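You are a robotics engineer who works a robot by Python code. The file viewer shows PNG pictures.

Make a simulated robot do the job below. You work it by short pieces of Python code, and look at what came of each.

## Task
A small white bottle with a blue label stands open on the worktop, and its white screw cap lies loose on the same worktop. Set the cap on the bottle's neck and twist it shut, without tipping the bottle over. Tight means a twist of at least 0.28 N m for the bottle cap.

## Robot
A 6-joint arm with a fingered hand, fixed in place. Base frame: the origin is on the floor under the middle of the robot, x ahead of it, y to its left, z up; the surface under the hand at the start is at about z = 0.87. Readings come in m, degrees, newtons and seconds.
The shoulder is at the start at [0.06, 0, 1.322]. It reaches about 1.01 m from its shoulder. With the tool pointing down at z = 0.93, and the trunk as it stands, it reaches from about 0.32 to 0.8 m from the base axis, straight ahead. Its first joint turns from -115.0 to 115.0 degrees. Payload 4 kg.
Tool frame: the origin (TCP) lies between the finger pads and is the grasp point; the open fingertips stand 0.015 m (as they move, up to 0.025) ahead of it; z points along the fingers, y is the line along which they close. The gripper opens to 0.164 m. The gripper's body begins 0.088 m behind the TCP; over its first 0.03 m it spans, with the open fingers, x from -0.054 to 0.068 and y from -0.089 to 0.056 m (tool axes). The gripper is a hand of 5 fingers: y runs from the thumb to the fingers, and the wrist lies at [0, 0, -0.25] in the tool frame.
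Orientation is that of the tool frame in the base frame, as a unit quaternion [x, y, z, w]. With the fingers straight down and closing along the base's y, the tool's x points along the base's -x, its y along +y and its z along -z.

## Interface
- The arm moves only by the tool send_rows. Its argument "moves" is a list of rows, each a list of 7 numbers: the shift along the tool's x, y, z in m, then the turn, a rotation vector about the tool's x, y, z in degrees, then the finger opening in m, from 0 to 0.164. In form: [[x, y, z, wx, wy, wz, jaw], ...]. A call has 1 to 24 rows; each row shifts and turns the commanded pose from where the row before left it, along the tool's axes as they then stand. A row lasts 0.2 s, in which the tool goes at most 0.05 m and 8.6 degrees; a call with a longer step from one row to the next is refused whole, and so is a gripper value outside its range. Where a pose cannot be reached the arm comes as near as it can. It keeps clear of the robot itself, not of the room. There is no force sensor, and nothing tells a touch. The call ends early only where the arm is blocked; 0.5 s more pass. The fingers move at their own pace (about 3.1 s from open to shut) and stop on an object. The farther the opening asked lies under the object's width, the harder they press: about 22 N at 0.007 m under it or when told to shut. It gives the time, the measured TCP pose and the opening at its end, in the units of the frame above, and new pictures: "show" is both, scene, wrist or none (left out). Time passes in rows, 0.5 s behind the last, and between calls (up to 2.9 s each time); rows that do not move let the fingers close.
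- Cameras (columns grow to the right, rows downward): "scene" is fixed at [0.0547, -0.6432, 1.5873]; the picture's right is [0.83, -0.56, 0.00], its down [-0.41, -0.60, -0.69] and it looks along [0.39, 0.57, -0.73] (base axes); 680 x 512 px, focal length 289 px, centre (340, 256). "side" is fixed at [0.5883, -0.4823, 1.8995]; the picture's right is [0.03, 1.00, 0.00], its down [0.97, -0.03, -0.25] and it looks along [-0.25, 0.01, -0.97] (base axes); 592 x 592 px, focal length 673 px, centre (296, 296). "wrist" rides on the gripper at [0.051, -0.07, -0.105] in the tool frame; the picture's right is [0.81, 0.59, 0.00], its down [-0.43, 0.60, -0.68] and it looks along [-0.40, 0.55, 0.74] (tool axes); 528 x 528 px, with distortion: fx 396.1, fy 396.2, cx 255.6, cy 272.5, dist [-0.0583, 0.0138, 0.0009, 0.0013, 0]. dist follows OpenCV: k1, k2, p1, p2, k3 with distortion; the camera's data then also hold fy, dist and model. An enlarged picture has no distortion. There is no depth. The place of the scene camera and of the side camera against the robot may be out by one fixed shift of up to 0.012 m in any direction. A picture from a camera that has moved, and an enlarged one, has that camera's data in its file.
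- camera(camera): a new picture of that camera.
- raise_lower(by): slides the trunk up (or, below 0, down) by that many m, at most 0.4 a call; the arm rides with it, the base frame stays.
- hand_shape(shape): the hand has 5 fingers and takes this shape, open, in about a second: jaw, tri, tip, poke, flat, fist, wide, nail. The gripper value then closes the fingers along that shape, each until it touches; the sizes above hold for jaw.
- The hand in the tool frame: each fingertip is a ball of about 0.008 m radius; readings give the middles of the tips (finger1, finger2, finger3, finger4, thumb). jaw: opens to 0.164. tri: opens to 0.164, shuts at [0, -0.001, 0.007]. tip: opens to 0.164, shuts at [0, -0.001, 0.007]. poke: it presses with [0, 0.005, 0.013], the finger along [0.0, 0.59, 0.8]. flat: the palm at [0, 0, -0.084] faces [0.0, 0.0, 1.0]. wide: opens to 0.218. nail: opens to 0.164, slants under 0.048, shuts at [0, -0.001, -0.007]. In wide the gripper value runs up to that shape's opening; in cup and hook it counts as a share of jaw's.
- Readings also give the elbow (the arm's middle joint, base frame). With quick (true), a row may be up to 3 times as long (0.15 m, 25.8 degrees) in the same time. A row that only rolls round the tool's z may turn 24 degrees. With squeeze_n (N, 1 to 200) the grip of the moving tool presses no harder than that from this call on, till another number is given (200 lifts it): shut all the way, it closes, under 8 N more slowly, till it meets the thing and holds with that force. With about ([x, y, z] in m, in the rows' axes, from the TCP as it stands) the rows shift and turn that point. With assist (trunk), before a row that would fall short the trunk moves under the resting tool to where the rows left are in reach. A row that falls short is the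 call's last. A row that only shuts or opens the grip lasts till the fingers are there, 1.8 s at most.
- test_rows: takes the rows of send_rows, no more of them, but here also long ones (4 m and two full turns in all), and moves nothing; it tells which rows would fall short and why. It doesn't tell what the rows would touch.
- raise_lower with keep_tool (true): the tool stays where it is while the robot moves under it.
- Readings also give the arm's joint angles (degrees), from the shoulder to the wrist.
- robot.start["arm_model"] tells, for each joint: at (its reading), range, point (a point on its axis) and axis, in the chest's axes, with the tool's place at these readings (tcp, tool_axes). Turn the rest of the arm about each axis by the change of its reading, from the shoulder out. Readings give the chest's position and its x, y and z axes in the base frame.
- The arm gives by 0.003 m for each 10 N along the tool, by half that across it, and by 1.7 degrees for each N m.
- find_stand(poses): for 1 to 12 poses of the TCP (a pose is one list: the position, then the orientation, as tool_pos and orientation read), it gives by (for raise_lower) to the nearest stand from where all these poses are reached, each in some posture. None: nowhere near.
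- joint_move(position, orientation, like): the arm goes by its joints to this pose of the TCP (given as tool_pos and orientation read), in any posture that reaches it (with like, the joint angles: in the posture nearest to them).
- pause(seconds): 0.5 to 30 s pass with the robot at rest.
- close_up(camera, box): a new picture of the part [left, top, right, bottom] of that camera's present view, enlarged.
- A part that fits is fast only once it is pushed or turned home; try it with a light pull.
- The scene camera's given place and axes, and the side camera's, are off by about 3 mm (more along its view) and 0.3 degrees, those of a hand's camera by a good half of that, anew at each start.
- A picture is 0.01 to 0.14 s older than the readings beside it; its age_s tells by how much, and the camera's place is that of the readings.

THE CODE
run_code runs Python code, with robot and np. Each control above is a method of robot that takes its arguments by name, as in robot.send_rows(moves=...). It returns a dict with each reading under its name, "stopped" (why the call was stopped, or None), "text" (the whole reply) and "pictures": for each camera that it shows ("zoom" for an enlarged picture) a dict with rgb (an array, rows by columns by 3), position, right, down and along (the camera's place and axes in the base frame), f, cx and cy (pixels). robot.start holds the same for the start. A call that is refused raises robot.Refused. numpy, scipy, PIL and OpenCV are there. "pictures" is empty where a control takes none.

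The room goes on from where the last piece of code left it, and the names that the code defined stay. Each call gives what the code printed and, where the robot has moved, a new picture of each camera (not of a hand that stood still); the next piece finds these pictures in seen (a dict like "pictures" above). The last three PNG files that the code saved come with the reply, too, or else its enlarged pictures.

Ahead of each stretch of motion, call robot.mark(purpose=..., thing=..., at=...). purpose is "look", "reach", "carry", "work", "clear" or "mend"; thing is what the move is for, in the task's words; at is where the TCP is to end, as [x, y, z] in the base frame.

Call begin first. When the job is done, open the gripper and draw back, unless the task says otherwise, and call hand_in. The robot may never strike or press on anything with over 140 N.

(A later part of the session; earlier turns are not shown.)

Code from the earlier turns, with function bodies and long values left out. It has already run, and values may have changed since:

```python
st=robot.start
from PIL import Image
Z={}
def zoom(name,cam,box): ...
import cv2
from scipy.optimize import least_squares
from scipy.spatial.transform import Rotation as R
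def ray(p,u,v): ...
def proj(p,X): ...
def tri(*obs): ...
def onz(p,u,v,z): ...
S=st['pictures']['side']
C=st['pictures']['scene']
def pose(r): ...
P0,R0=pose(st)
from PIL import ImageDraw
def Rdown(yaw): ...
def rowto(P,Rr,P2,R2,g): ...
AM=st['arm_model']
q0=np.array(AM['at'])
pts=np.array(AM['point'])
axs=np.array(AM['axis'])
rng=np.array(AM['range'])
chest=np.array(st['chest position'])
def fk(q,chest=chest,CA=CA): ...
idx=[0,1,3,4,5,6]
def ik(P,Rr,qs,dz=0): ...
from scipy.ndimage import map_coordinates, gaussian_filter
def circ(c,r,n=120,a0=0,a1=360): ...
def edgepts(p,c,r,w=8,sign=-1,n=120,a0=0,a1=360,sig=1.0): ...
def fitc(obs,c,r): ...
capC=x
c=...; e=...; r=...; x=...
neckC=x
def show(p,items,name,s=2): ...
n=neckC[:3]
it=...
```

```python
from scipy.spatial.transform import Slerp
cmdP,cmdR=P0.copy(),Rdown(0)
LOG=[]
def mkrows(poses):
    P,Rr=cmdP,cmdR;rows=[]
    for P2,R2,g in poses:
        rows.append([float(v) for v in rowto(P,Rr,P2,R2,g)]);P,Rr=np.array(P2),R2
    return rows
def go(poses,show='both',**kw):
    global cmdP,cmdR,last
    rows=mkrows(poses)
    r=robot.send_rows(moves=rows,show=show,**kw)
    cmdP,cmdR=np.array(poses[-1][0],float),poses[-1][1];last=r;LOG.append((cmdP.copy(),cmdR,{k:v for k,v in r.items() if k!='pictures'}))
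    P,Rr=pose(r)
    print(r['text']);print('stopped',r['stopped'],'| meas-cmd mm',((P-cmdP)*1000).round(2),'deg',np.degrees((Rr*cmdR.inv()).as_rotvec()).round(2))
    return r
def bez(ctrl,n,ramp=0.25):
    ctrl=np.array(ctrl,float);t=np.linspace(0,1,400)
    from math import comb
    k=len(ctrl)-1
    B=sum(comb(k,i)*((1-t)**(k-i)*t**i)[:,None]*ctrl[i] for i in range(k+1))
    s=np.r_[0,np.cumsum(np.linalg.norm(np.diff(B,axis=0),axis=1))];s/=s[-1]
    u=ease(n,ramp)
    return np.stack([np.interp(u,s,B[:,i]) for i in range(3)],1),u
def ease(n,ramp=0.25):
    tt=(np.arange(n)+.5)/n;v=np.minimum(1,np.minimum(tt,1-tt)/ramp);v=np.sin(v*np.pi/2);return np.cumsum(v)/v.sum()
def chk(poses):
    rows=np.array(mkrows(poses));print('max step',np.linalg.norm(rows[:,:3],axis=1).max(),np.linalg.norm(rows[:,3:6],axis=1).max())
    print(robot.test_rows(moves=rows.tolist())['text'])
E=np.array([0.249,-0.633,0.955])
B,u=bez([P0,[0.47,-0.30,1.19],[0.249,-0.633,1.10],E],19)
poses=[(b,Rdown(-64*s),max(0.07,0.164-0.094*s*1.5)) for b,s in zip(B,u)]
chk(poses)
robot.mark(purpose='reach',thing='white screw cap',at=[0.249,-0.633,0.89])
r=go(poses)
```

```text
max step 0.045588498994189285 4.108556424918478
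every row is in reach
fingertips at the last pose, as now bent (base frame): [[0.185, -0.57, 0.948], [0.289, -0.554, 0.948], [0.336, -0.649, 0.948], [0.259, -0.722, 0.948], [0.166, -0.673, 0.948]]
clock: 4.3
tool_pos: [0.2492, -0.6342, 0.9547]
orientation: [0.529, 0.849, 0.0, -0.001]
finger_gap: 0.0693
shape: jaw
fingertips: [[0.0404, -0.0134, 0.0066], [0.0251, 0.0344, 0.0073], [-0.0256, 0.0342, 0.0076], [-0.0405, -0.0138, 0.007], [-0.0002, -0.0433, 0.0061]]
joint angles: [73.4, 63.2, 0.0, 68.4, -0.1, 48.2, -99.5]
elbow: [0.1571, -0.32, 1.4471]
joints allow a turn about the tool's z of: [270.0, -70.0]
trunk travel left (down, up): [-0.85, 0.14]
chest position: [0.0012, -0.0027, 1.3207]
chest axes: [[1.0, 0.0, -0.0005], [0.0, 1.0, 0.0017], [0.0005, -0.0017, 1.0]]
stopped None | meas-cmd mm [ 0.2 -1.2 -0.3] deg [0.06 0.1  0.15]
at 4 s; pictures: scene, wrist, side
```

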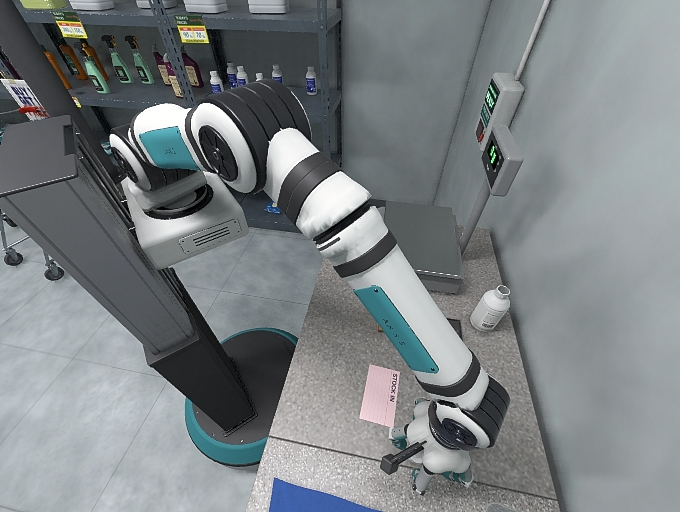

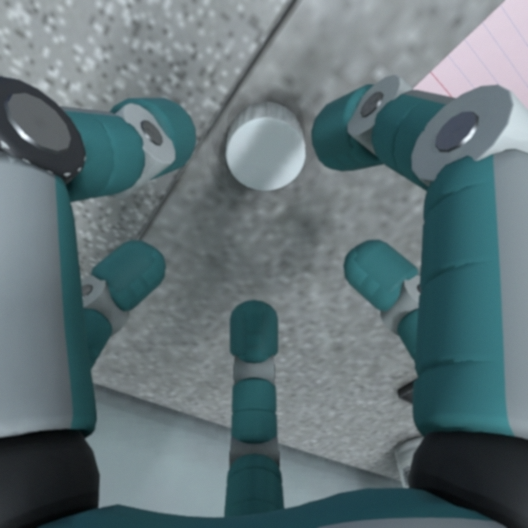

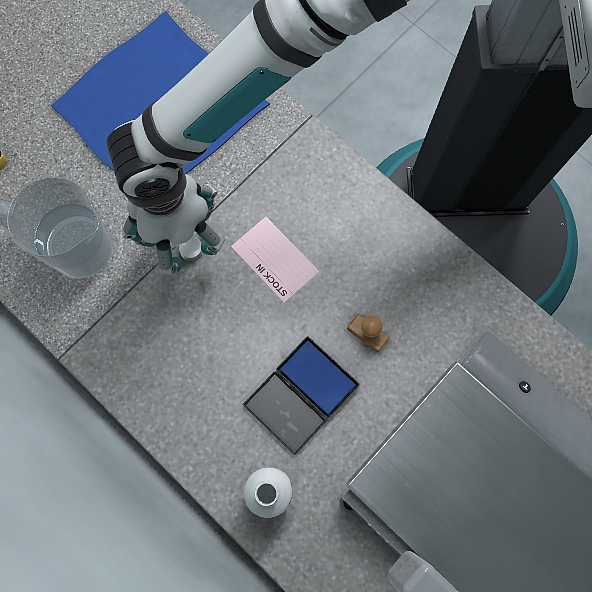

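```python
zoom('w1','wrist',[200,80,332,212])
zoom('side_h1','side',[115,170,235,290])
P1,R1=pose(last)
p=Z['w1']
c=np.array([0.25,-0.635,0.889])
# initial guess from the pixel centre
W1=last['pictures']['wrist']
c=onz(W1,265.5,153,0.889);print(c)
def fitc_r(obs,c,r):
    def f(x):
        return np.array([(np.hypot(*(onz(p,u,v,x[2])[:2]-x[:2]))-r)*1000 for p,E in obs for u,v,_ in E])
    s=least_squares(f,c,loss='soft_l1',f_scale=0.1,x_scale=0.001);return s.x,np.median(abs(s.fun))
for it in range(3):
    E_=edgepts(p,c,0.0178,w=10,sig=2);c,e=fitc_r([(p,E_)],c,0.0178)
print('cap from wrist',c,e,'shift',c-capC[:3])
show(p,[(circ(c,0.0178),'red'),(circ(c-[0,0,0.018],0.018),'cyan')],'a.png')
tips=P1+R1.apply(np.array(last['fingertips']))
sh=c-capC[:3]
show(Z['side_h1'],[(circ(t-sh,0.008,30),'red') for t in tips]+[(circ(t-sh-[0,0,0.008],0.0003,3),'yellow') for t in tips],'b.png')
```

```text
w1 (528, 528, 3) {'position': array([ 0.165 , -0.6196,  1.0605]), 'right': array([ 0.1724,  0.985 , -0.0012]), 'down': array([ 0.7241, -0.1259,  0.6781]), 'along': array([ 0.6678, -0.1178, -0.7349]), 'f': 1548.7, 'cx': 223.1, 'cy': 764.8, 'age_s': 0.044}
side_h1 (592, 592, 3) {'position': array([ 0.5883, -0.4823,  1.8995]), 'right': array([0.0267, 0.9996, 0.    ]), 'down': array([ 0.9683, -0.0259, -0.2485]), 'along': array([-0.2484,  0.0066, -0.9686]), 'f': 3321.7, 'cx': 892.9, 'cy': 621.6, 'age_s': 0.03}
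[ 0.2475 -0.6296  0.889 ]
cap from wrist [ 0.2466 -0.6294  0.8941] 0.0578339726906834 shift [0.0006 0.0103 0.0024]
at 4 s; pictures: side_h1.png, a.png, b.png
```

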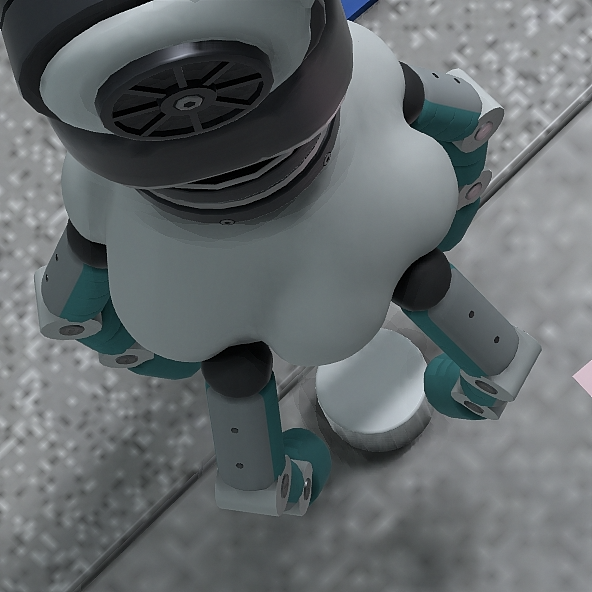

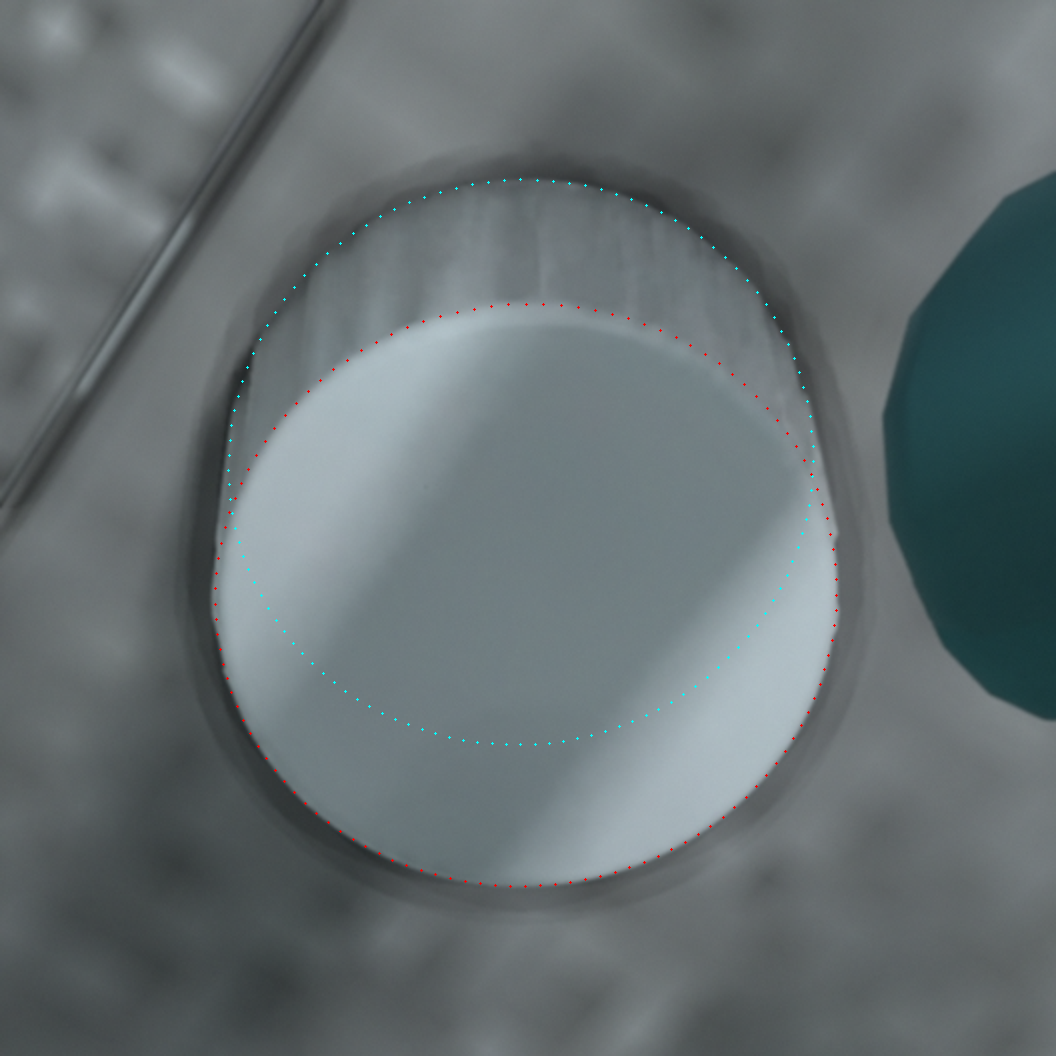

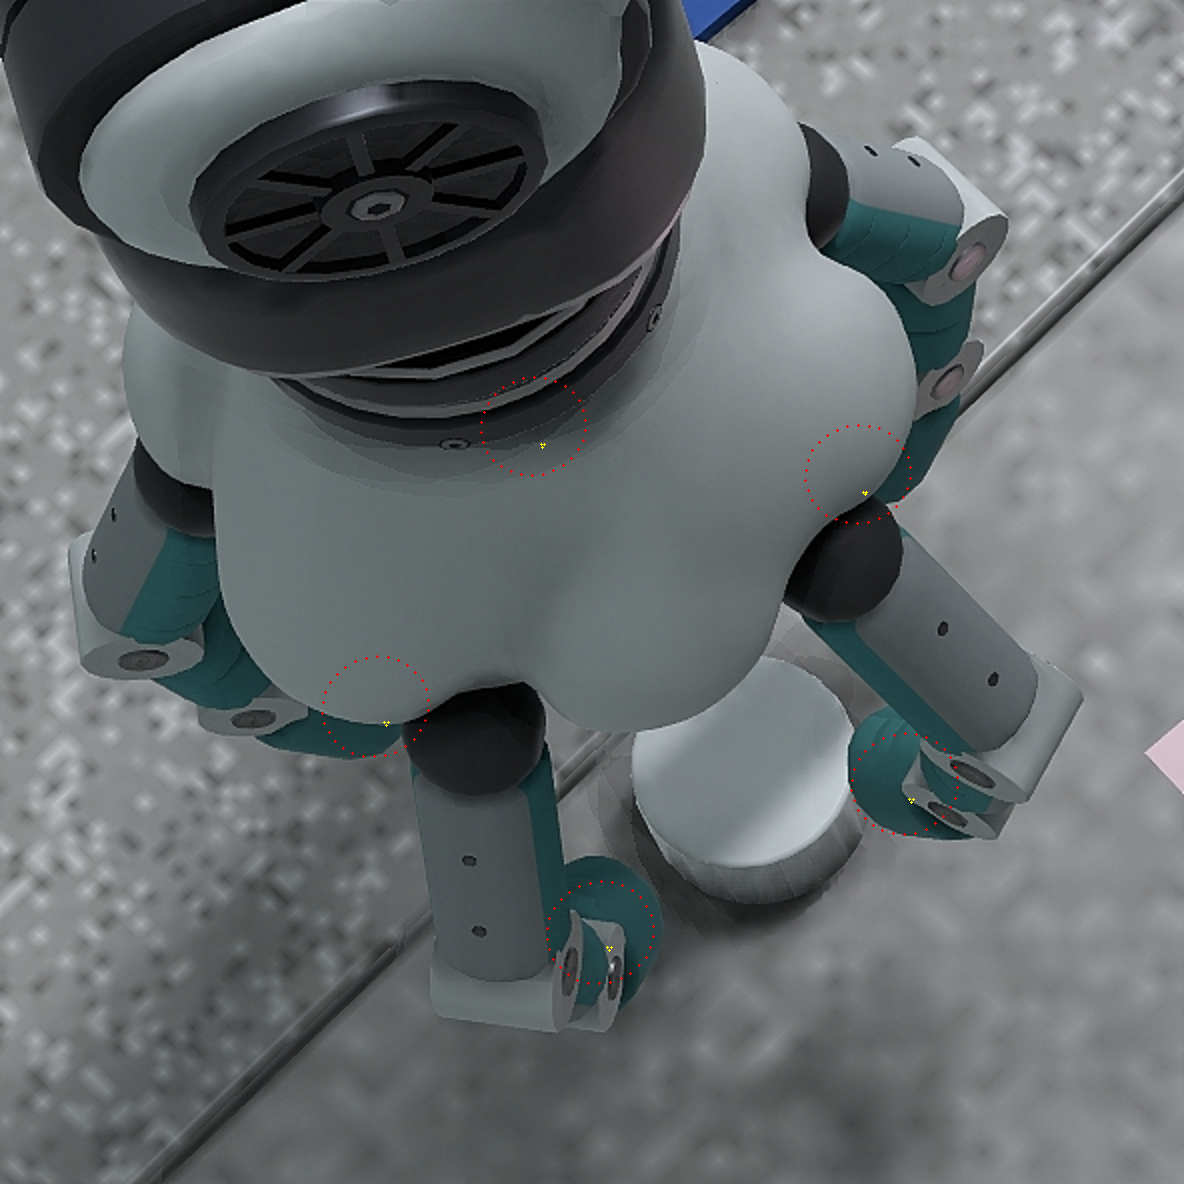

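```python
zoom('w2','wrist',[80,50,430,400])
p=Z['w2']
def sph(p,c,r,n=40):
    d=c-np.array(p['position']);d/=np.linalg.norm(d);a=np.cross(d,[0.3,0.5,0.1]);a/=np.linalg.norm(a);b=np.cross(d,a)
    t=np.linspace(0,2*np.pi,n,endpoint=False);return c+r*(np.cos(t)[:,None]*a+np.sin(t)[:,None]*b)
ang=np.radians([-18,54,126,198,270])
def nomtips(rad,z=0.007): return np.stack([rad*np.cos(ang),rad*np.sin(ang),0*ang+z],1)
tn=P1+R1.apply(nomtips(0.0427))
show(p,[(sph(p,t,0.008),'red') for t in tn]+[(sph(p,t,0.0095),'yellow') for t in tn],'a.png')
# table height: seam and card edge seen by both
for k in ('scene','side'):
    pp=dict(st['pictures'][k]);
print('card corner wrist ray vs side', )
zoom('w3','wrist',[380,0,528,148])
```

```text
w2 (528, 528, 3) {'position': array([ 0.165 , -0.6196,  1.0605]), 'right': array([ 0.1724,  0.985 , -0.0012]), 'down': array([ 0.7241, -0.1259,  0.6781]), 'along': array([ 0.6678, -0.1178, -0.7349]), 'f': 580.4, 'cx': 265.6, 'cy': 337.1, 'age_s': 0.044}
card corner wrist ray vs side
w3 (528, 528, 3) {'position': array([ 0.165 , -0.6196,  1.0605]), 'right': array([ 0.1724,  0.985 , -0.0012]), 'down': array([ 0.7241, -0.1259,  0.6781]), 'along': array([ 0.6678, -0.1178, -0.7349]), 'f': 1309.3, 'cx': -414.4, 'cy': 944.3, 'age_s': 0.044}
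at 4 s; pictures: w2.png, a.png, w3.png
```

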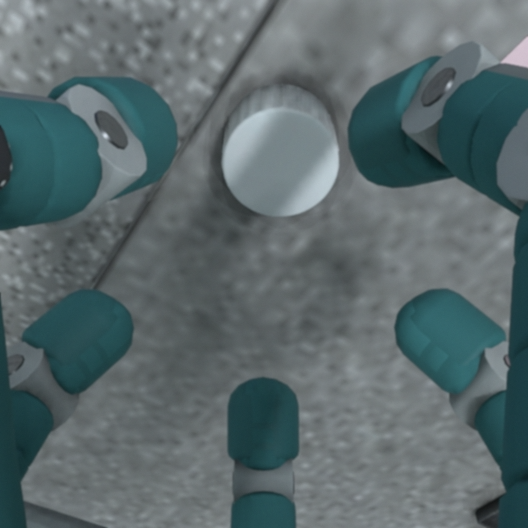

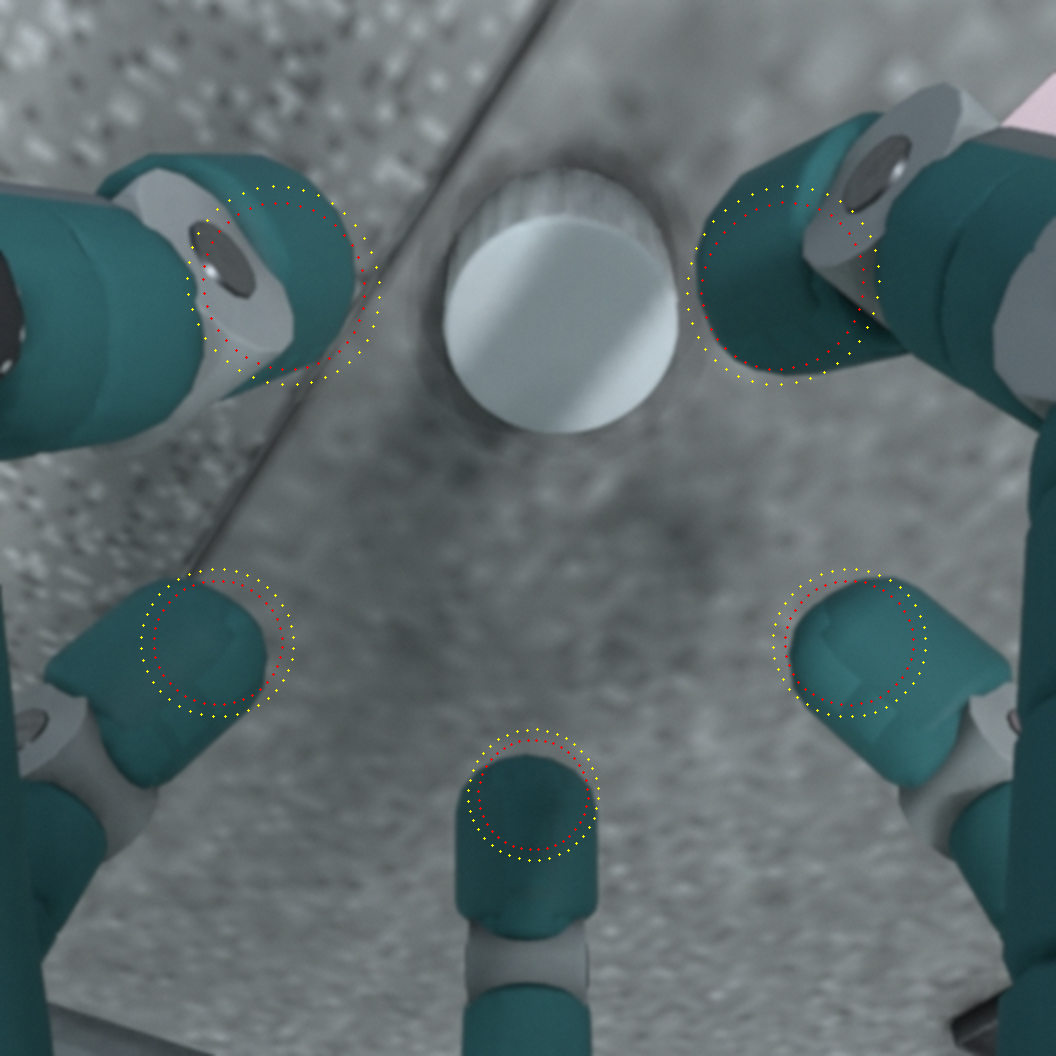

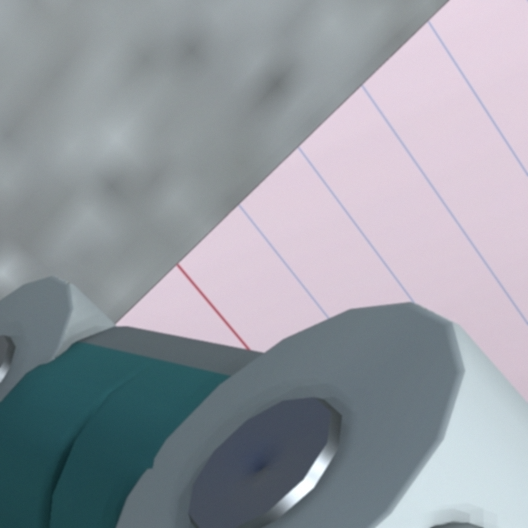

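```python
capW1=c.copy();E1=(Z['w1'],E_)
T=np.array([0.2466,-0.6278,0.895])
B,u=bez([cmdP,[T[0],T[1],0.935],T],5,0.5)
r=go([(b,cmdR,0.07-0.02*s) for b,s in zip(B,u)])
zoom('w4','wrist',[150,130,370,350])
```

```text
clock: 5.8
tool_pos: [0.2463, -0.6283, 0.8956]
orientation: [0.529, 0.849, 0.0, 0.0]
finger_gap: 0.0488
shape: jaw
fingertips: [[0.026, -0.0078, 0.0052], [0.0162, 0.0216, 0.0051], [-0.0157, 0.0218, 0.0041], [-0.0253, -0.0081, 0.0048], [0.0003, -0.0284, 0.0048]]
joint angles: [73.5, 69.6, 0.0, 66.2, -0.1, 44.2, -99.6]
elbow: [0.1585, -0.3298, 1.4079]
joints allow a turn about the tool's z of: [270.0, -70.0]
trunk travel left (down, up): [-0.85, 0.14]
chest position: [0.0011, -0.0028, 1.3207]
chest axes: [[1.0, 0.0, -0.0005], [0.0, 1.0, 0.0018], [0.0005, -0.0018, 1.0]]
stopped None | meas-cmd mm [-0.3 -0.5  0.6] deg [0.   0.   0.15]
w4 (528, 528, 3) {'position': array([ 0.1603, -0.614 ,  0.999 ]), 'right': array([0.1729, 0.9849, 0.0005]), 'down': array([ 0.7244, -0.1276,  0.6775]), 'along': array([ 0.6673, -0.1167, -0.7356]), 'f': 938.9, 'cx': 253.8, 'cy': 342.6, 'age_s': 0.031}
at 6 s; pictures: scene, wrist, side, w4.png
```

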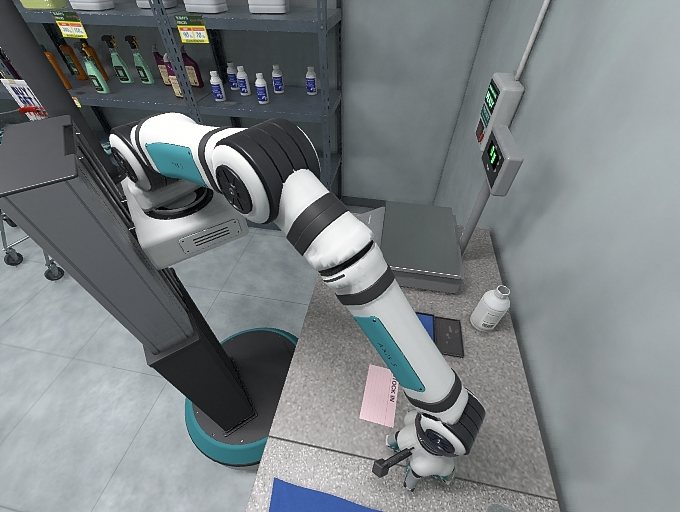

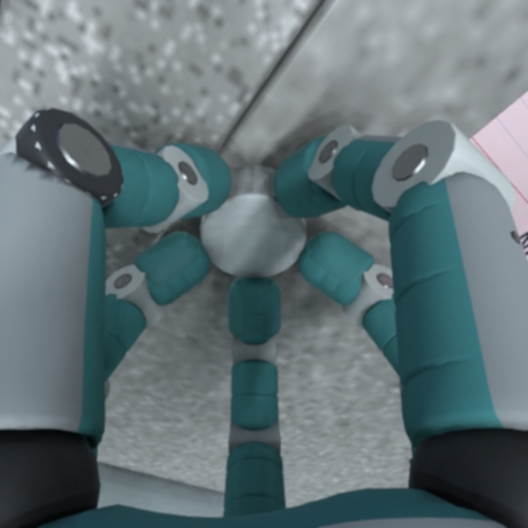

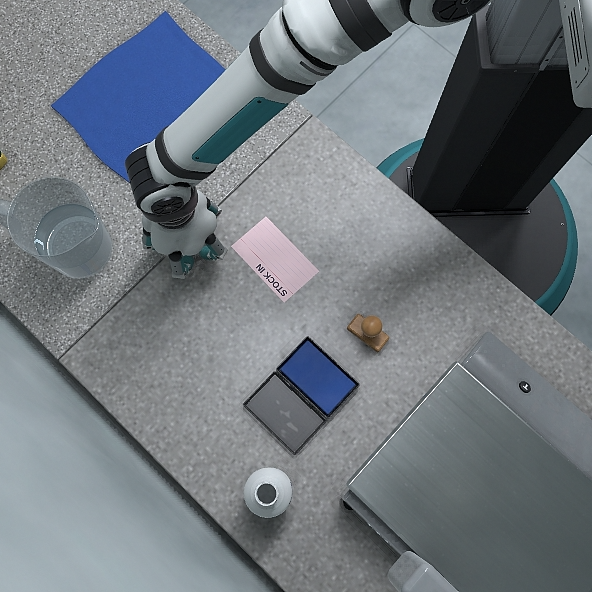

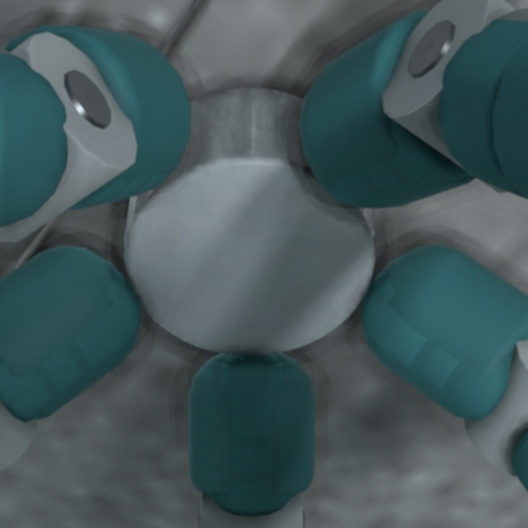

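```python
p=Z['w4'];P2,R2=pose(last)
c=onz(p,250,255,0.893)
def goodE(p,c,r,sectors,**k):
    return np.vstack([edgepts(p,c,r,n=max(4,int((b-a)/3)),a0=a,a1=b,**k) for a,b in sectors])
sec=[(150,190),(-120,100)]
for it in range(3):
    E_=goodE(p,c,0.0178,sec,w=6,sig=1.5);c,e=fitc_r([(p,E_)],c,0.0178)
print(c,e,'in tool',R2.inv().apply(c-P2))
print('two views',fitc([E1,(p,E_)],c,0.0178))
tips=P2+R2.apply(np.array(last['fingertips']))
show(p,[(circ(c,0.0178),'red'),(circ(c-[0,0,0.018],0.018),'cyan')]+[(sph(p,t,0.008),'yellow') for t in tips],'a.png')
```

```text
[ 0.2421 -0.6289  0.8923] 0.10141655800437882 in tool [ 0.0013 -0.004   0.0033]
two views (array([ 0.2555, -0.6307,  0.8755,  0.0199]), np.float64(0.2139636095649291))
at 6 s; pictures: a.png
```

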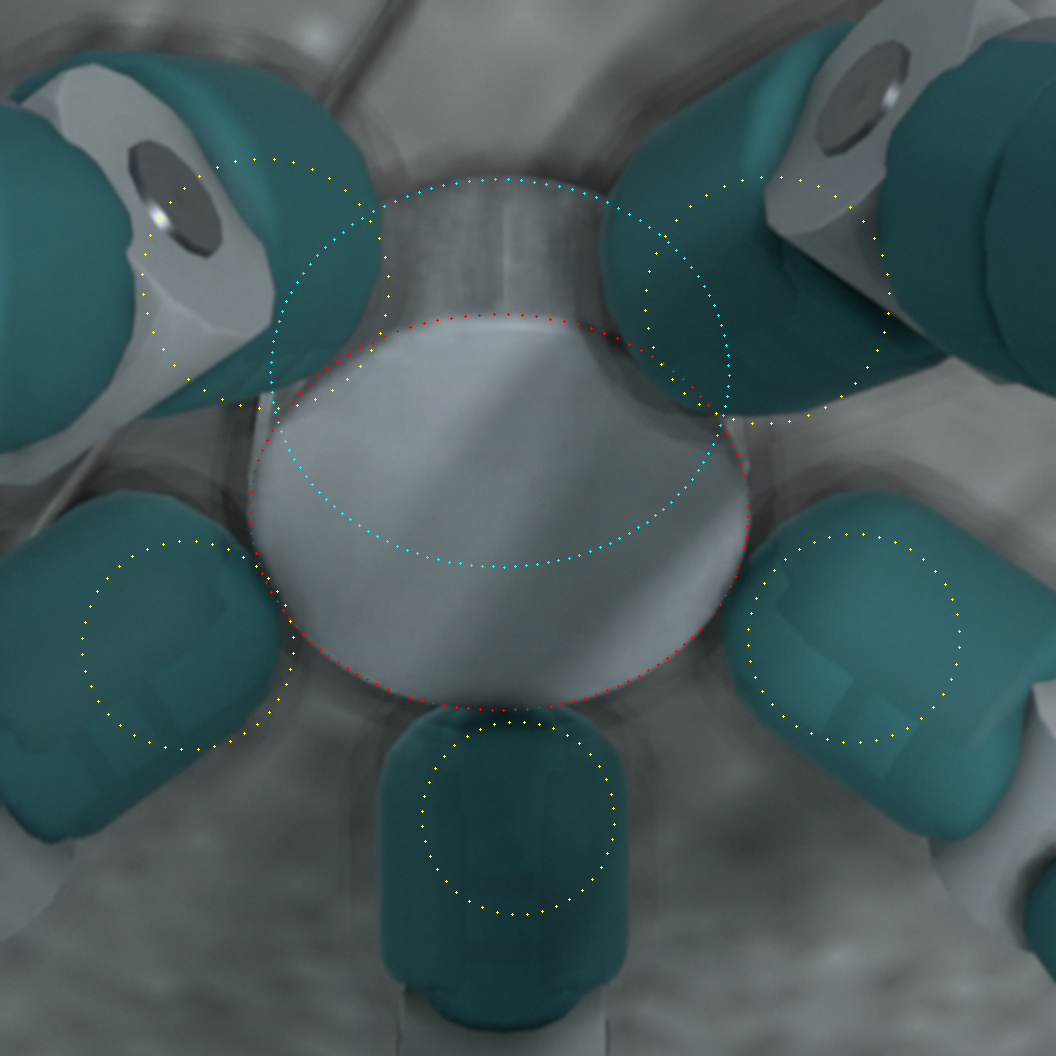

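```python
zoom('side_h2','side',[160,215,230,285])
zoom('scene_h2','scene',[375,425,475,500])
zoom('w5','wrist',[60,60,460,460])
r=robot.camera(camera='wrist');print(r['text'],{a:b for a,b in r['pictures']['wrist'].items() if a!='rgb'})
```

```text
side_h2 (592, 592, 3) {'position': array([ 0.5883, -0.4823,  1.8995]), 'right': array([0.0267, 0.9996, 0.    ]), 'down': array([ 0.9683, -0.0259, -0.2485]), 'along': array([-0.2484,  0.0066, -0.9686]), 'f': 5694.3, 'cx': 1150.2, 'cy': 685.0, 'age_s': 0.046}
scene_h2 (512, 680, 3) {'position': array([ 0.0547, -0.6432,  1.5873]), 'right': array([ 0.8252, -0.5649,  0.    ]), 'down': array([-0.4115, -0.6012, -0.685 ]), 'along': array([ 0.3869,  0.5652, -0.7286]), 'f': 1967.3, 'cx': -238.0, 'cy': -1148.2, 'age_s': 0.031}
w5 (528, 528, 3) {'position': array([ 0.1607, -0.6131,  0.9991]), 'right': array([ 0.1714,  0.9852, -0.0001]), 'down': array([ 0.7253, -0.1261,  0.6769]), 'along': array([ 0.6668, -0.1161, -0.7361]), 'f': 507.2, 'cx': 258.8, 'cy': 281.4, 'age_s': 0.027}
taken {'position': array([ 0.1607, -0.6131,  0.9991]), 'right': array([ 0.1714,  0.9852, -0.0001]), 'down': array([ 0.7253, -0.1261,  0.6769]), 'along': array([ 0.6668, -0.1161, -0.7361]), 'f': 396.1, 'cx': 255.6, 'cy': 272.5, 'fy': 396.2, 'dist': array([-0.0583,  0.0138,  0.0009,  0.0013,  0.    ]), 'model': 'radial', 'age_s': 0.027}
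at 6 s; pictures: side_h2.png, scene_h2.png, w5.png
```

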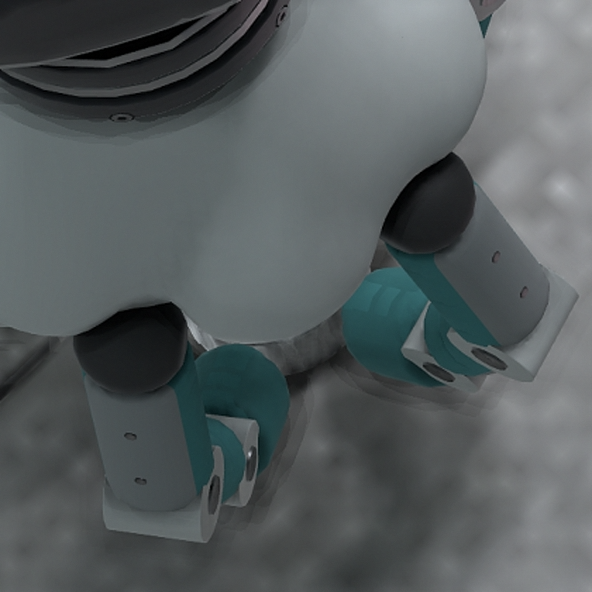

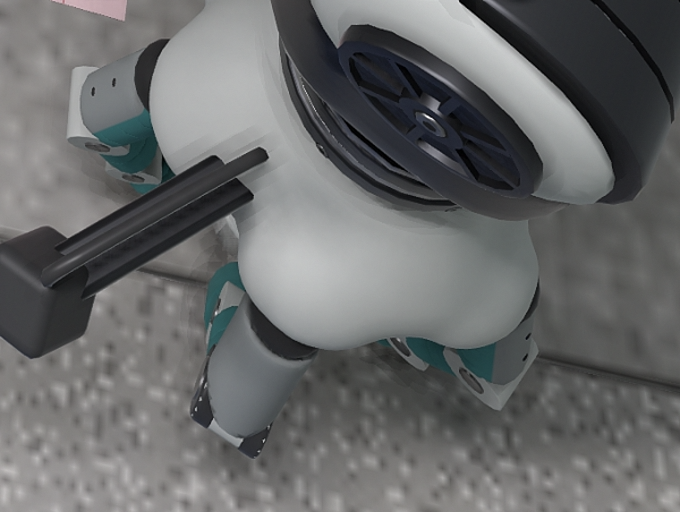

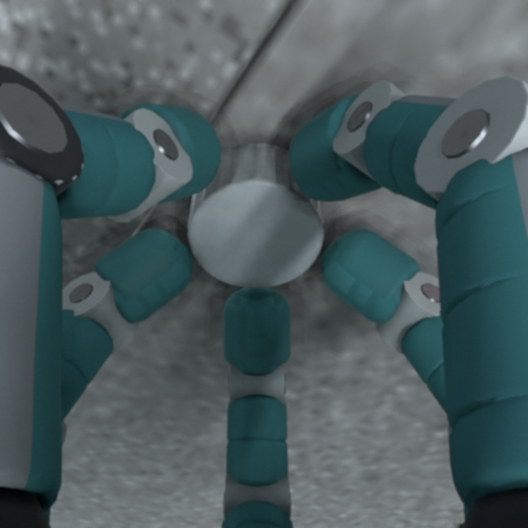

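```python
W2=r['pictures']['wrist']
def camat(p,P,Rr):
    q=dict(p);a=np.radians(-54)
    q['position']=P+Rr.apply([0.0509,-0.0701,-0.105])
    return q
def ortho(p,z,x0,x1,y0,y1,res=0.0004):
    xs=np.arange(x0,x1,res);ys=np.arange(y0,y1,res);X,Y=np.meshgrid(xs,ys,indexing='ij')
    uv=proj(p,np.stack([X.ravel(),Y.ravel(),np.full(X.size,z)],1)).reshape(*X.shape,2).astype(np.float32)-.5
    return cv2.remap(p['rgb'],uv[...,0],uv[...,1],cv2.INTER_CUBIC)
A=camat(W1,LOG[0][0],LOG[0][1]);Bc=camat(W2,LOG[1][0],LOG[1][1])
Sx=dict(Z['side_c']);
o=[ortho(A,0.875,0.15,0.33,-0.74,-0.52),ortho(Bc,0.875,0.15,0.33,-0.74,-0.52)]
Sx['position']=Sx['position']+[0.0006,0.0115,0.001];o.append(ortho(Sx,0.875,0.15,0.33,-0.74,-0.52))
Image.fromarray(np.hstack(o)).save('a.png')
```

```text
at 6 s; pictures: a.png
```

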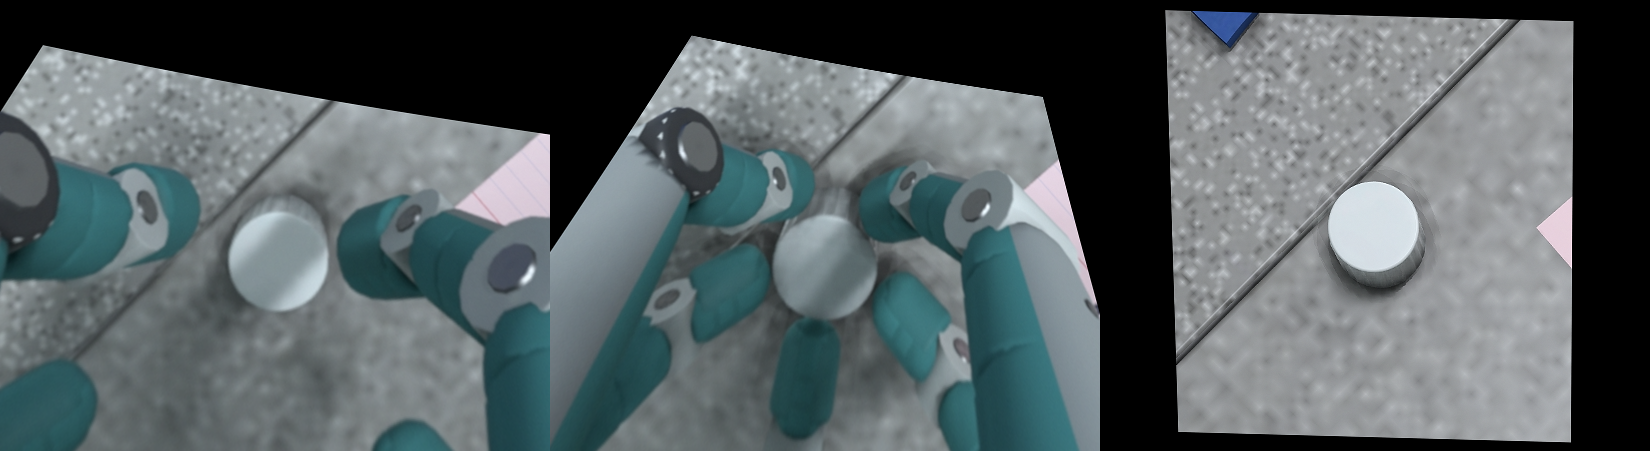

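```python
def hp(im):
    g=im.astype(np.float32).mean(2);return cv2.GaussianBlur(g,(0,0),1.0)-cv2.GaussianBlur(g,(0,0),8)
def match(pa,pb,z,box,m=15):
    x0,x1,y0,y1=box;res=0.0004
    a=hp(ortho(pa,z,x0-m*res,x1+m*res,y0-m*res,y1+m*res))[m:-m,m:-m]
    b=hp(ortho(pb,z,x0-m*res,x1+m*res,y0-m*res,y1+m*res))
    cc=cv2.matchTemplate(b,a,cv2.TM_CCOEFF_NORMED);i,j=np.unravel_index(cc.argmax(),cc.shape)
    return round((i-m)*res*1000,1),round((j-m)*res*1000,1),round(float(cc.max()),2)
boxes={'left':(0.180,0.192,-0.69,-0.65),'mid':(0.185,0.205,-0.655,-0.63),'right':(0.195,0.21,-0.60,-0.555),'far':(0.305,0.33,-0.61,-0.59)}
for z in (0.868,0.872,0.876,0.880,0.884):
    print(z,[(k,match(A,Bc,z,b)) for k,b in boxes.items()])
    print('   side',[(k,match(A,Sx,z,b),match(Bc,Sx,z,b)) for k,b in boxes.items()])
```

```text
0.868 [('left', (np.float64(0.4), np.float64(-2.0), 0.36)), ('mid', (np.float64(1.2), np.float64(-1.6), 0.4)), ('right', (np.float64(1.6), np.float64(-0.8), 0.24)), ('far', (np.float64(3.6), np.float64(-0.8), 0.78))]
   side [('left', (np.float64(-2.4), np.float64(0.0), 0.41), (np.float64(-2.8), np.float64(2.0), 0.9)), ('mid', (np.float64(-2.0), np.float64(-0.8), 0.42), (np.float64(-3.2), np.float64(0.8), 0.94)), ('right', (np.float64(-2.0), np.float64(-3.2), 0.2), (np.float64(-3.6), np.float64(-2.0), 0.83)), ('far', (np.float64(-5.6), np.float64(-1.2), 0.39), (np.float64(-6.0), np.float64(-0.8), 0.41))]
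0.872 [('left', (np.float64(0.4), np.float64(-1.6), 0.39)), ('mid', (np.float64(0.8), np.float64(-1.2), 0.43)), ('right', (np.float64(0.8), np.float64(-0.8), 0.22)), ('far', (np.float64(1.6), np.float64(-0.4), 0.86))]
   side [('left', (np.float64(0.0), np.float64(-0.4), 0.46), (np.float64(-0.8), np.float64(0.8), 0.93)), ('mid', (np.float64(0.0), np.float64(-0.8), 0.46), (np.float64(-0.8), np.float64(0.8), 0.97)), ('right', (np.float64(0.0), np.float64(-2.0), 0.19), (np.float64(-0.8), np.float64(-0.8), 0.8)), ('far', (np.float64(-5.2), np.float64(0.0), 0.24), (np.float64(-0.8), np.float64(0.0), 0.35))]
0.876 [('left', (np.float64(0.4), np.float64(-0.8), 0.39)), ('mid', (np.float64(0.4), np.float64(-0.8), 0.45)), ('right', (np.float64(-6.0), np.float64(2.4), 0.23)), ('far', (np.float64(0.0), np.float64(-0.4), 0.74))]
   side [('left', (np.float64(2.0), np.float64(-0.8), 0.51), (np.float64(1.6), np.float64(0.0), 0.88)), ('mid', (np.float64(2.4), np.float64(-0.4), 0.48), (np.float64(1.6), np.float64(0.4), 0.96)), ('right', (np.float64(2.4), np.float64(-1.2), 0.18), (np.float64(2.4), np.float64(0.0), 0.64)), ('far', (np.float64(-4.8), np.float64(1.6), 0.14), (np.float64(5.6), np.float64(0.0), 0.34))]
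0.88 [('left', (np.float64(0.0), np.float64(0.0), 0.36)), ('mid', (np.float64(0.0), np.float64(-0.4), 0.49)), ('right', (np.float64(-6.0), np.float64(1.2), 0.25)), ('far', (np.float64(-2.0), np.float64(-0.4), 0.64))]
   side [('left', (np.float64(4.0), np.float64(-1.2), 0.53), (np.float64(4.0), np.float64(-1.2), 0.71)), ('mid', (np.float64(4.4), np.float64(-0.4), 0.53), (np.float64(4.4), np.float64(0.0), 0.9)), ('right', (np.float64(4.4), np.float64(-0.4), 0.12), (np.float64(5.2), np.float64(1.2), 0.32)), ('far', (np.float64(-2.4), np.float64(-6.0), 0.13), (np.float64(-0.4), np.float64(4.0), 0.24))]
0.884 [('left', (np.float64(0.0), np.float64(0.8), 0.33)), ('mid', (np.float64(-0.4), np.float64(0.0), 0.54)), ('right', (np.float64(-6.0), np.float64(0.4), 0.26)), ('far', (np.float64(-4.0), np.float64(0.0), 0.54))]
   side [('left', (np.float64(6.0), np.float64(-1.6), 0.54), (np.float64(6.0), np.float64(-2.4), 0.51)), ('mid', (np.float64(6.0), np.float64(-0.4), 0.46), (np.float64(6.0), np.float64(-0.4), 0.48)), ('right', (np.float64(6.0), np.float64(-6.0), 0.12), (np.float64(6.0), np.float64(3.2), 0.11)), ('far', (np.float64(2.0), np.float64(-6.0), 0.18), (np.float64(6.0), np.float64(4.8), 0.24))]
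at 6 s; pictures: none, as the robot has not moved
```

```python
Image.fromarray(np.hstack([cv2.resize(W1['rgb'][50:330,250:528],None,fx=3,fy=3,interpolation=cv2.INTER_CUBIC),cv2.resize(W2['rgb'][50:330,250:528],None,fx=3,fy=3,interpolation=cv2.INTER_CUBIC)])).save('a.png')
def toolcam(p):
    q=dict(p);Ri=R1.inv()
    q['position']=np.array([0.0509,-0.0701,-0.105])
    for k in('right','down','along'): q[k]=Ri.apply(W1[k])
    return q
TC=toolcam(W1)
def onfinger(u,v,a_deg,off):
    a=np.radians(a_deg);er=np.array([np.cos(a),np.sin(a),0]);et=np.array([-np.sin(a),np.cos(a),0])
    o,d=ray(TC,u,v);t=(off-o@et)/(d@et);X=o+t*d;return np.array([X@er,X[2]])
for name,k,dj in [('0.07',(457,131),(373,104)),('0.05',(410,163),(329,152))]:
    a=onfinger(*k,-18,-0.0095);b=onfinger(*dj,-18,-0.0085);print(name,'knuckle',a,'distal joint',b,'len',np.linalg.norm(a-b))
for name,k,dj in [('0.07',(38,122),(152,133)),('0.05',(84,160),(187,173))]:
    a=onfinger(*k,270,0.0105);b=onfinger(*dj,270,0.0085);print(name,'thumb knuckle',a,'distal joint',b,'len',np.linalg.norm(a-b))
```

```text
0.07 knuckle [ 0.0682 -0.0433] distal joint [ 0.059 -0.009] len 0.03548394134491624
0.05 knuckle [ 0.0594 -0.0407] distal joint [ 0.0436 -0.0089] len 0.035494192236535604
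0.07 thumb knuckle [ 0.0711 -0.0465] distal joint [ 0.0535 -0.0154] len 0.035690313407413084
0.05 thumb knuckle [ 0.0626 -0.0457] distal joint [ 0.0412 -0.0164] len 0.03629445341959371
at 6 s; pictures: a.png
```

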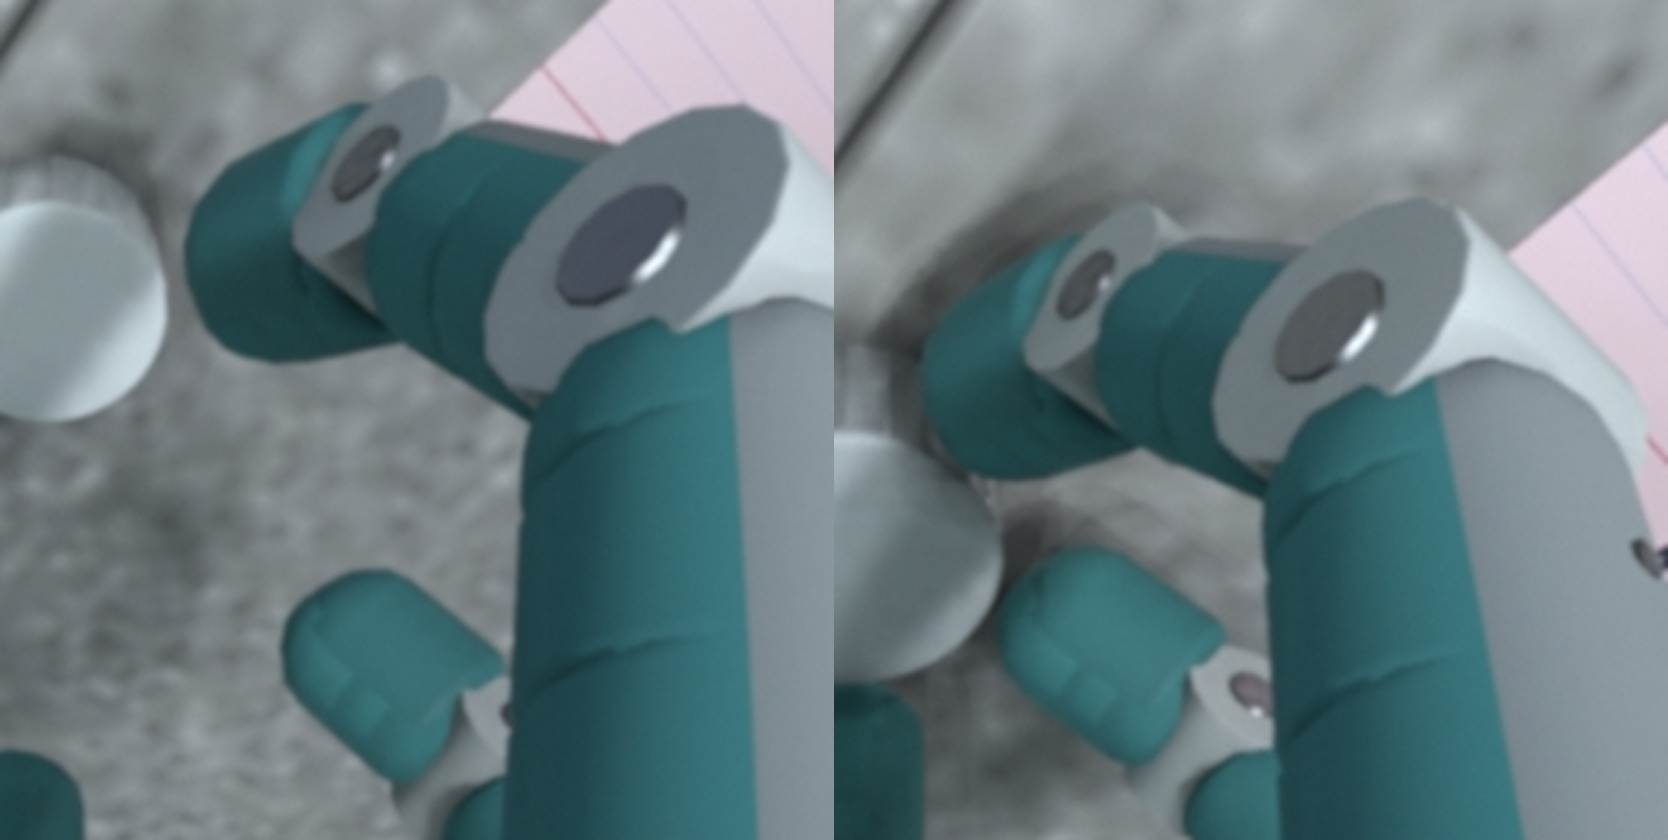

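```python
r=go([(cmdP,cmdR,0.0)],squeeze_n=12)
zoom('w6','wrist',[150,130,370,350])
t=np.array(r['fingertips']);print(np.hypot(t[:,0],t[:,1]))
```

```text
clock: 8.1
tool_pos: [0.246, -0.6273, 0.8962]
orientation: [0.529, 0.849, 0.0, 0.0]
finger_gap: 0.0319
shape: jaw
fingertips: [[0.0223, -0.0071, 0.0059], [0.0145, 0.0187, 0.0057], [-0.0142, 0.0193, 0.0059], [-0.0227, -0.0075, 0.0062], [-0.0002, -0.0232, 0.0056]]
joint angles: [73.6, 69.2, 0.0, 66.8, -0.1, 43.9, -99.6]
elbow: [0.1553, -0.3295, 1.4093]
joints allow a turn about the tool's z of: [270.0, -70.0]
trunk travel left (down, up): [-0.85, 0.14]
chest position: [0.001, -0.0027, 1.3207]
chest axes: [[1.0, 0.0, -0.0004], [0.0, 1.0, 0.0018], [0.0004, -0.0018, 1.0]]
stopped None | meas-cmd mm [-0.6  0.5  1.2] deg [0.   0.   0.15]
w6 (528, 528, 3) {'position': array([ 0.1606, -0.6125,  1.0003]), 'right': array([0.1714, 0.9852, 0.0002]), 'down': array([ 0.725 , -0.1263,  0.6771]), 'along': array([ 0.6671, -0.1159, -0.7359]), 'f': 938.9, 'cx': 253.8, 'cy': 342.6, 'age_s': 0.035}
[0.0234 0.0237 0.024  0.0239 0.0232]
at 8 s; pictures: scene, wrist, side, w6.png
```

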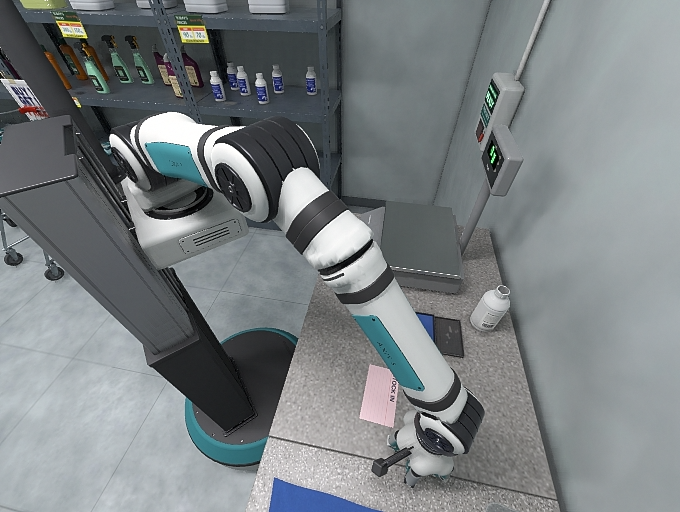

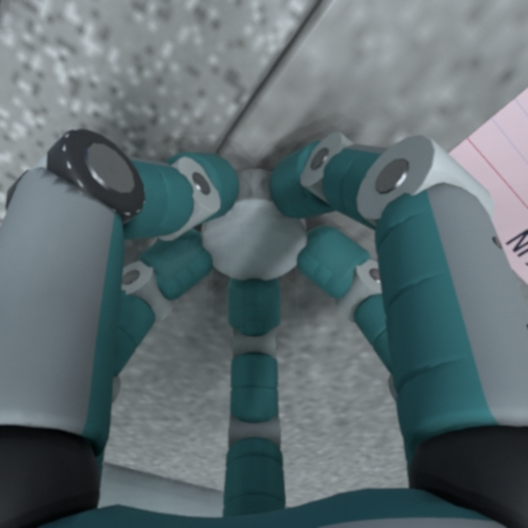

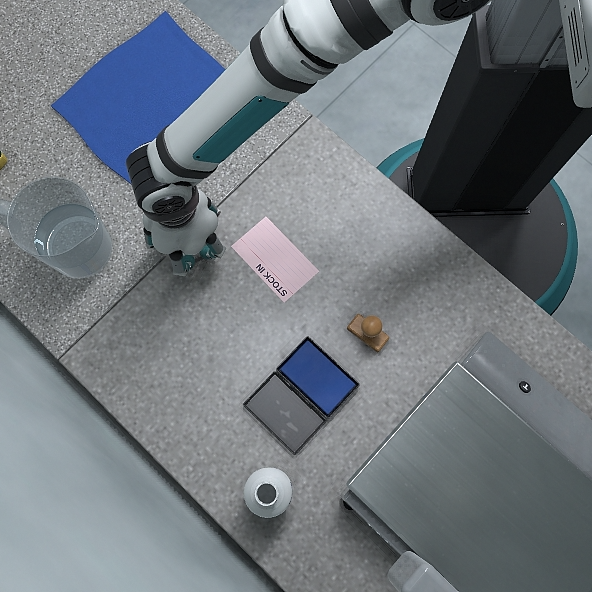

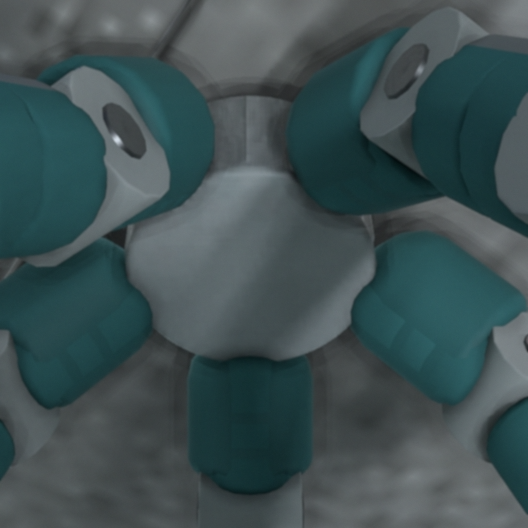

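```python
NK=np.array([0.618,-0.509,1.023])
er=(NK[:2]-[0.06,0]);dist=np.linalg.norm(er);er/=dist;print(dist)
ch=np.array([0.003,-0.0015,1.3205])
print('fk check',fk(last['joint angles'],np.array(last['chest position']),np.array(last['chest axes']).T)[0],last['tool_pos'])
for dz in (0,0.02,0.04):
  out=[]
  for z in (1.01,1.025,1.04,1.06,1.08,1.10,1.12):
    lo,hi=0.70,0.78
    for _ in range(9):
        m=(lo+hi)/2;q,e=ik(np.r_[np.array([0.06,0])+er*m,z],Rdown(18),[43,70,0,35,0,75,-150],dz)
        if np.abs(e).max()<0.02: lo=m
        else: hi=m
    out.append((z,round(lo,4)))
  print(dz,out)
for z in (1.02,1.04,1.06,1.08,1.1):
    print(z,robot.test_rows(moves=mkrows([(np.r_[NK[:2],z],Rdown(18),0.0)]))['text'])
zoom('side_d','side',[370,500,470,592])
zoom('scene_d2','scene',[460,120,560,200])
```

```text
0.7552780944791131
fk check [ 0.2439 -0.6287  0.8947] [0.246, -0.6273, 0.8962]
0 [(1.01, 0.7588), (1.025, 0.7598), (1.04, 0.7605), (1.06, 0.7605), (1.08, 0.7592), (1.1, 0.7567), (1.12, 0.7531)]
0.02 [(1.01, 0.7569), (1.025, 0.7584), (1.04, 0.7595), (1.06, 0.7605), (1.08, 0.7605), (1.1, 0.7592), (1.12, 0.7567)]
0.04 [(1.01, 0.7545), (1.025, 0.7564), (1.04, 0.758), (1.06, 0.7595), (1.08, 0.7605), (1.1, 0.7605), (1.12, 0.7592)]
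1.02 every row is in reach
fingertips at the last pose, as now bent (base frame): [[0.597, -0.523, 1.014], [0.597, -0.496, 1.014], [0.624, -0.487, 1.014], [0.639, -0.509, 1.014], [0.623, -0.531, 1.014]]
1.04 every row is in reach
fingertips at the last pose, as now bent (base frame): [[0.597, -0.523, 1.034], [0.597, -0.496, 1.034], [0.624, -0.487, 1.034], [0.639, -0.509, 1.034], [0.623, -0.531, 1.034]]
1.06 every row is in reach
fingertips at the last pose, as now bent (base frame): [[0.597, -0.523, 1.054], [0.597, -0.496, 1.054], [0.624, -0.487, 1.054], [0.639, -0.509, 1.054], [0.623, -0.531, 1.054]]
1.08 every row is in reach
fingertips at the last pose, as now bent (base frame): [[0.597, -0.523, 1.074], [0.597, -0.496, 1.074], [0.624, -0.487, 1.074], [0.639, -0.509, 1.074], [0.623, -0.531, 1.074]]
1.1 every row is in reach
fingertips at the last pose, as now bent (base frame): [[0.597, -0.523, 1.094], [0.597, -0.496, 1.094], [0.624, -0.487, 1.094], [0.639, -0.509, 1.094], [0.623, -0.531, 1.094]]
side_d (592, 592, 3) {'position': array([ 0.5883, -0.4823,  1.8995]), 'right': array([0.0267, 0.9996, 0.    ]), 'down': array([ 0.9683, -0.0259, -0.2485]), 'along': array([-0.2484,  0.0066, -0.9686]), 'f': 3986.0, 'cx': -438.1, 'cy': -1160.3, 'age_s': 0.054}
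scene_d2 (512, 680, 3) {'position': array([ 0.0547, -0.6432,  1.5873]), 'right': array([ 0.8252, -0.5649,  0.    ]), 'down': array([-0.4115, -0.6012, -0.685 ]), 'along': array([ 0.3869,  0.5652, -0.7286]), 'f': 1851.6, 'cx': -748.0, 'cy': 870.4, 'age_s': 0.038}
at 8 s; pictures: scene, wrist, side, side_d.png, scene_d2.png
```

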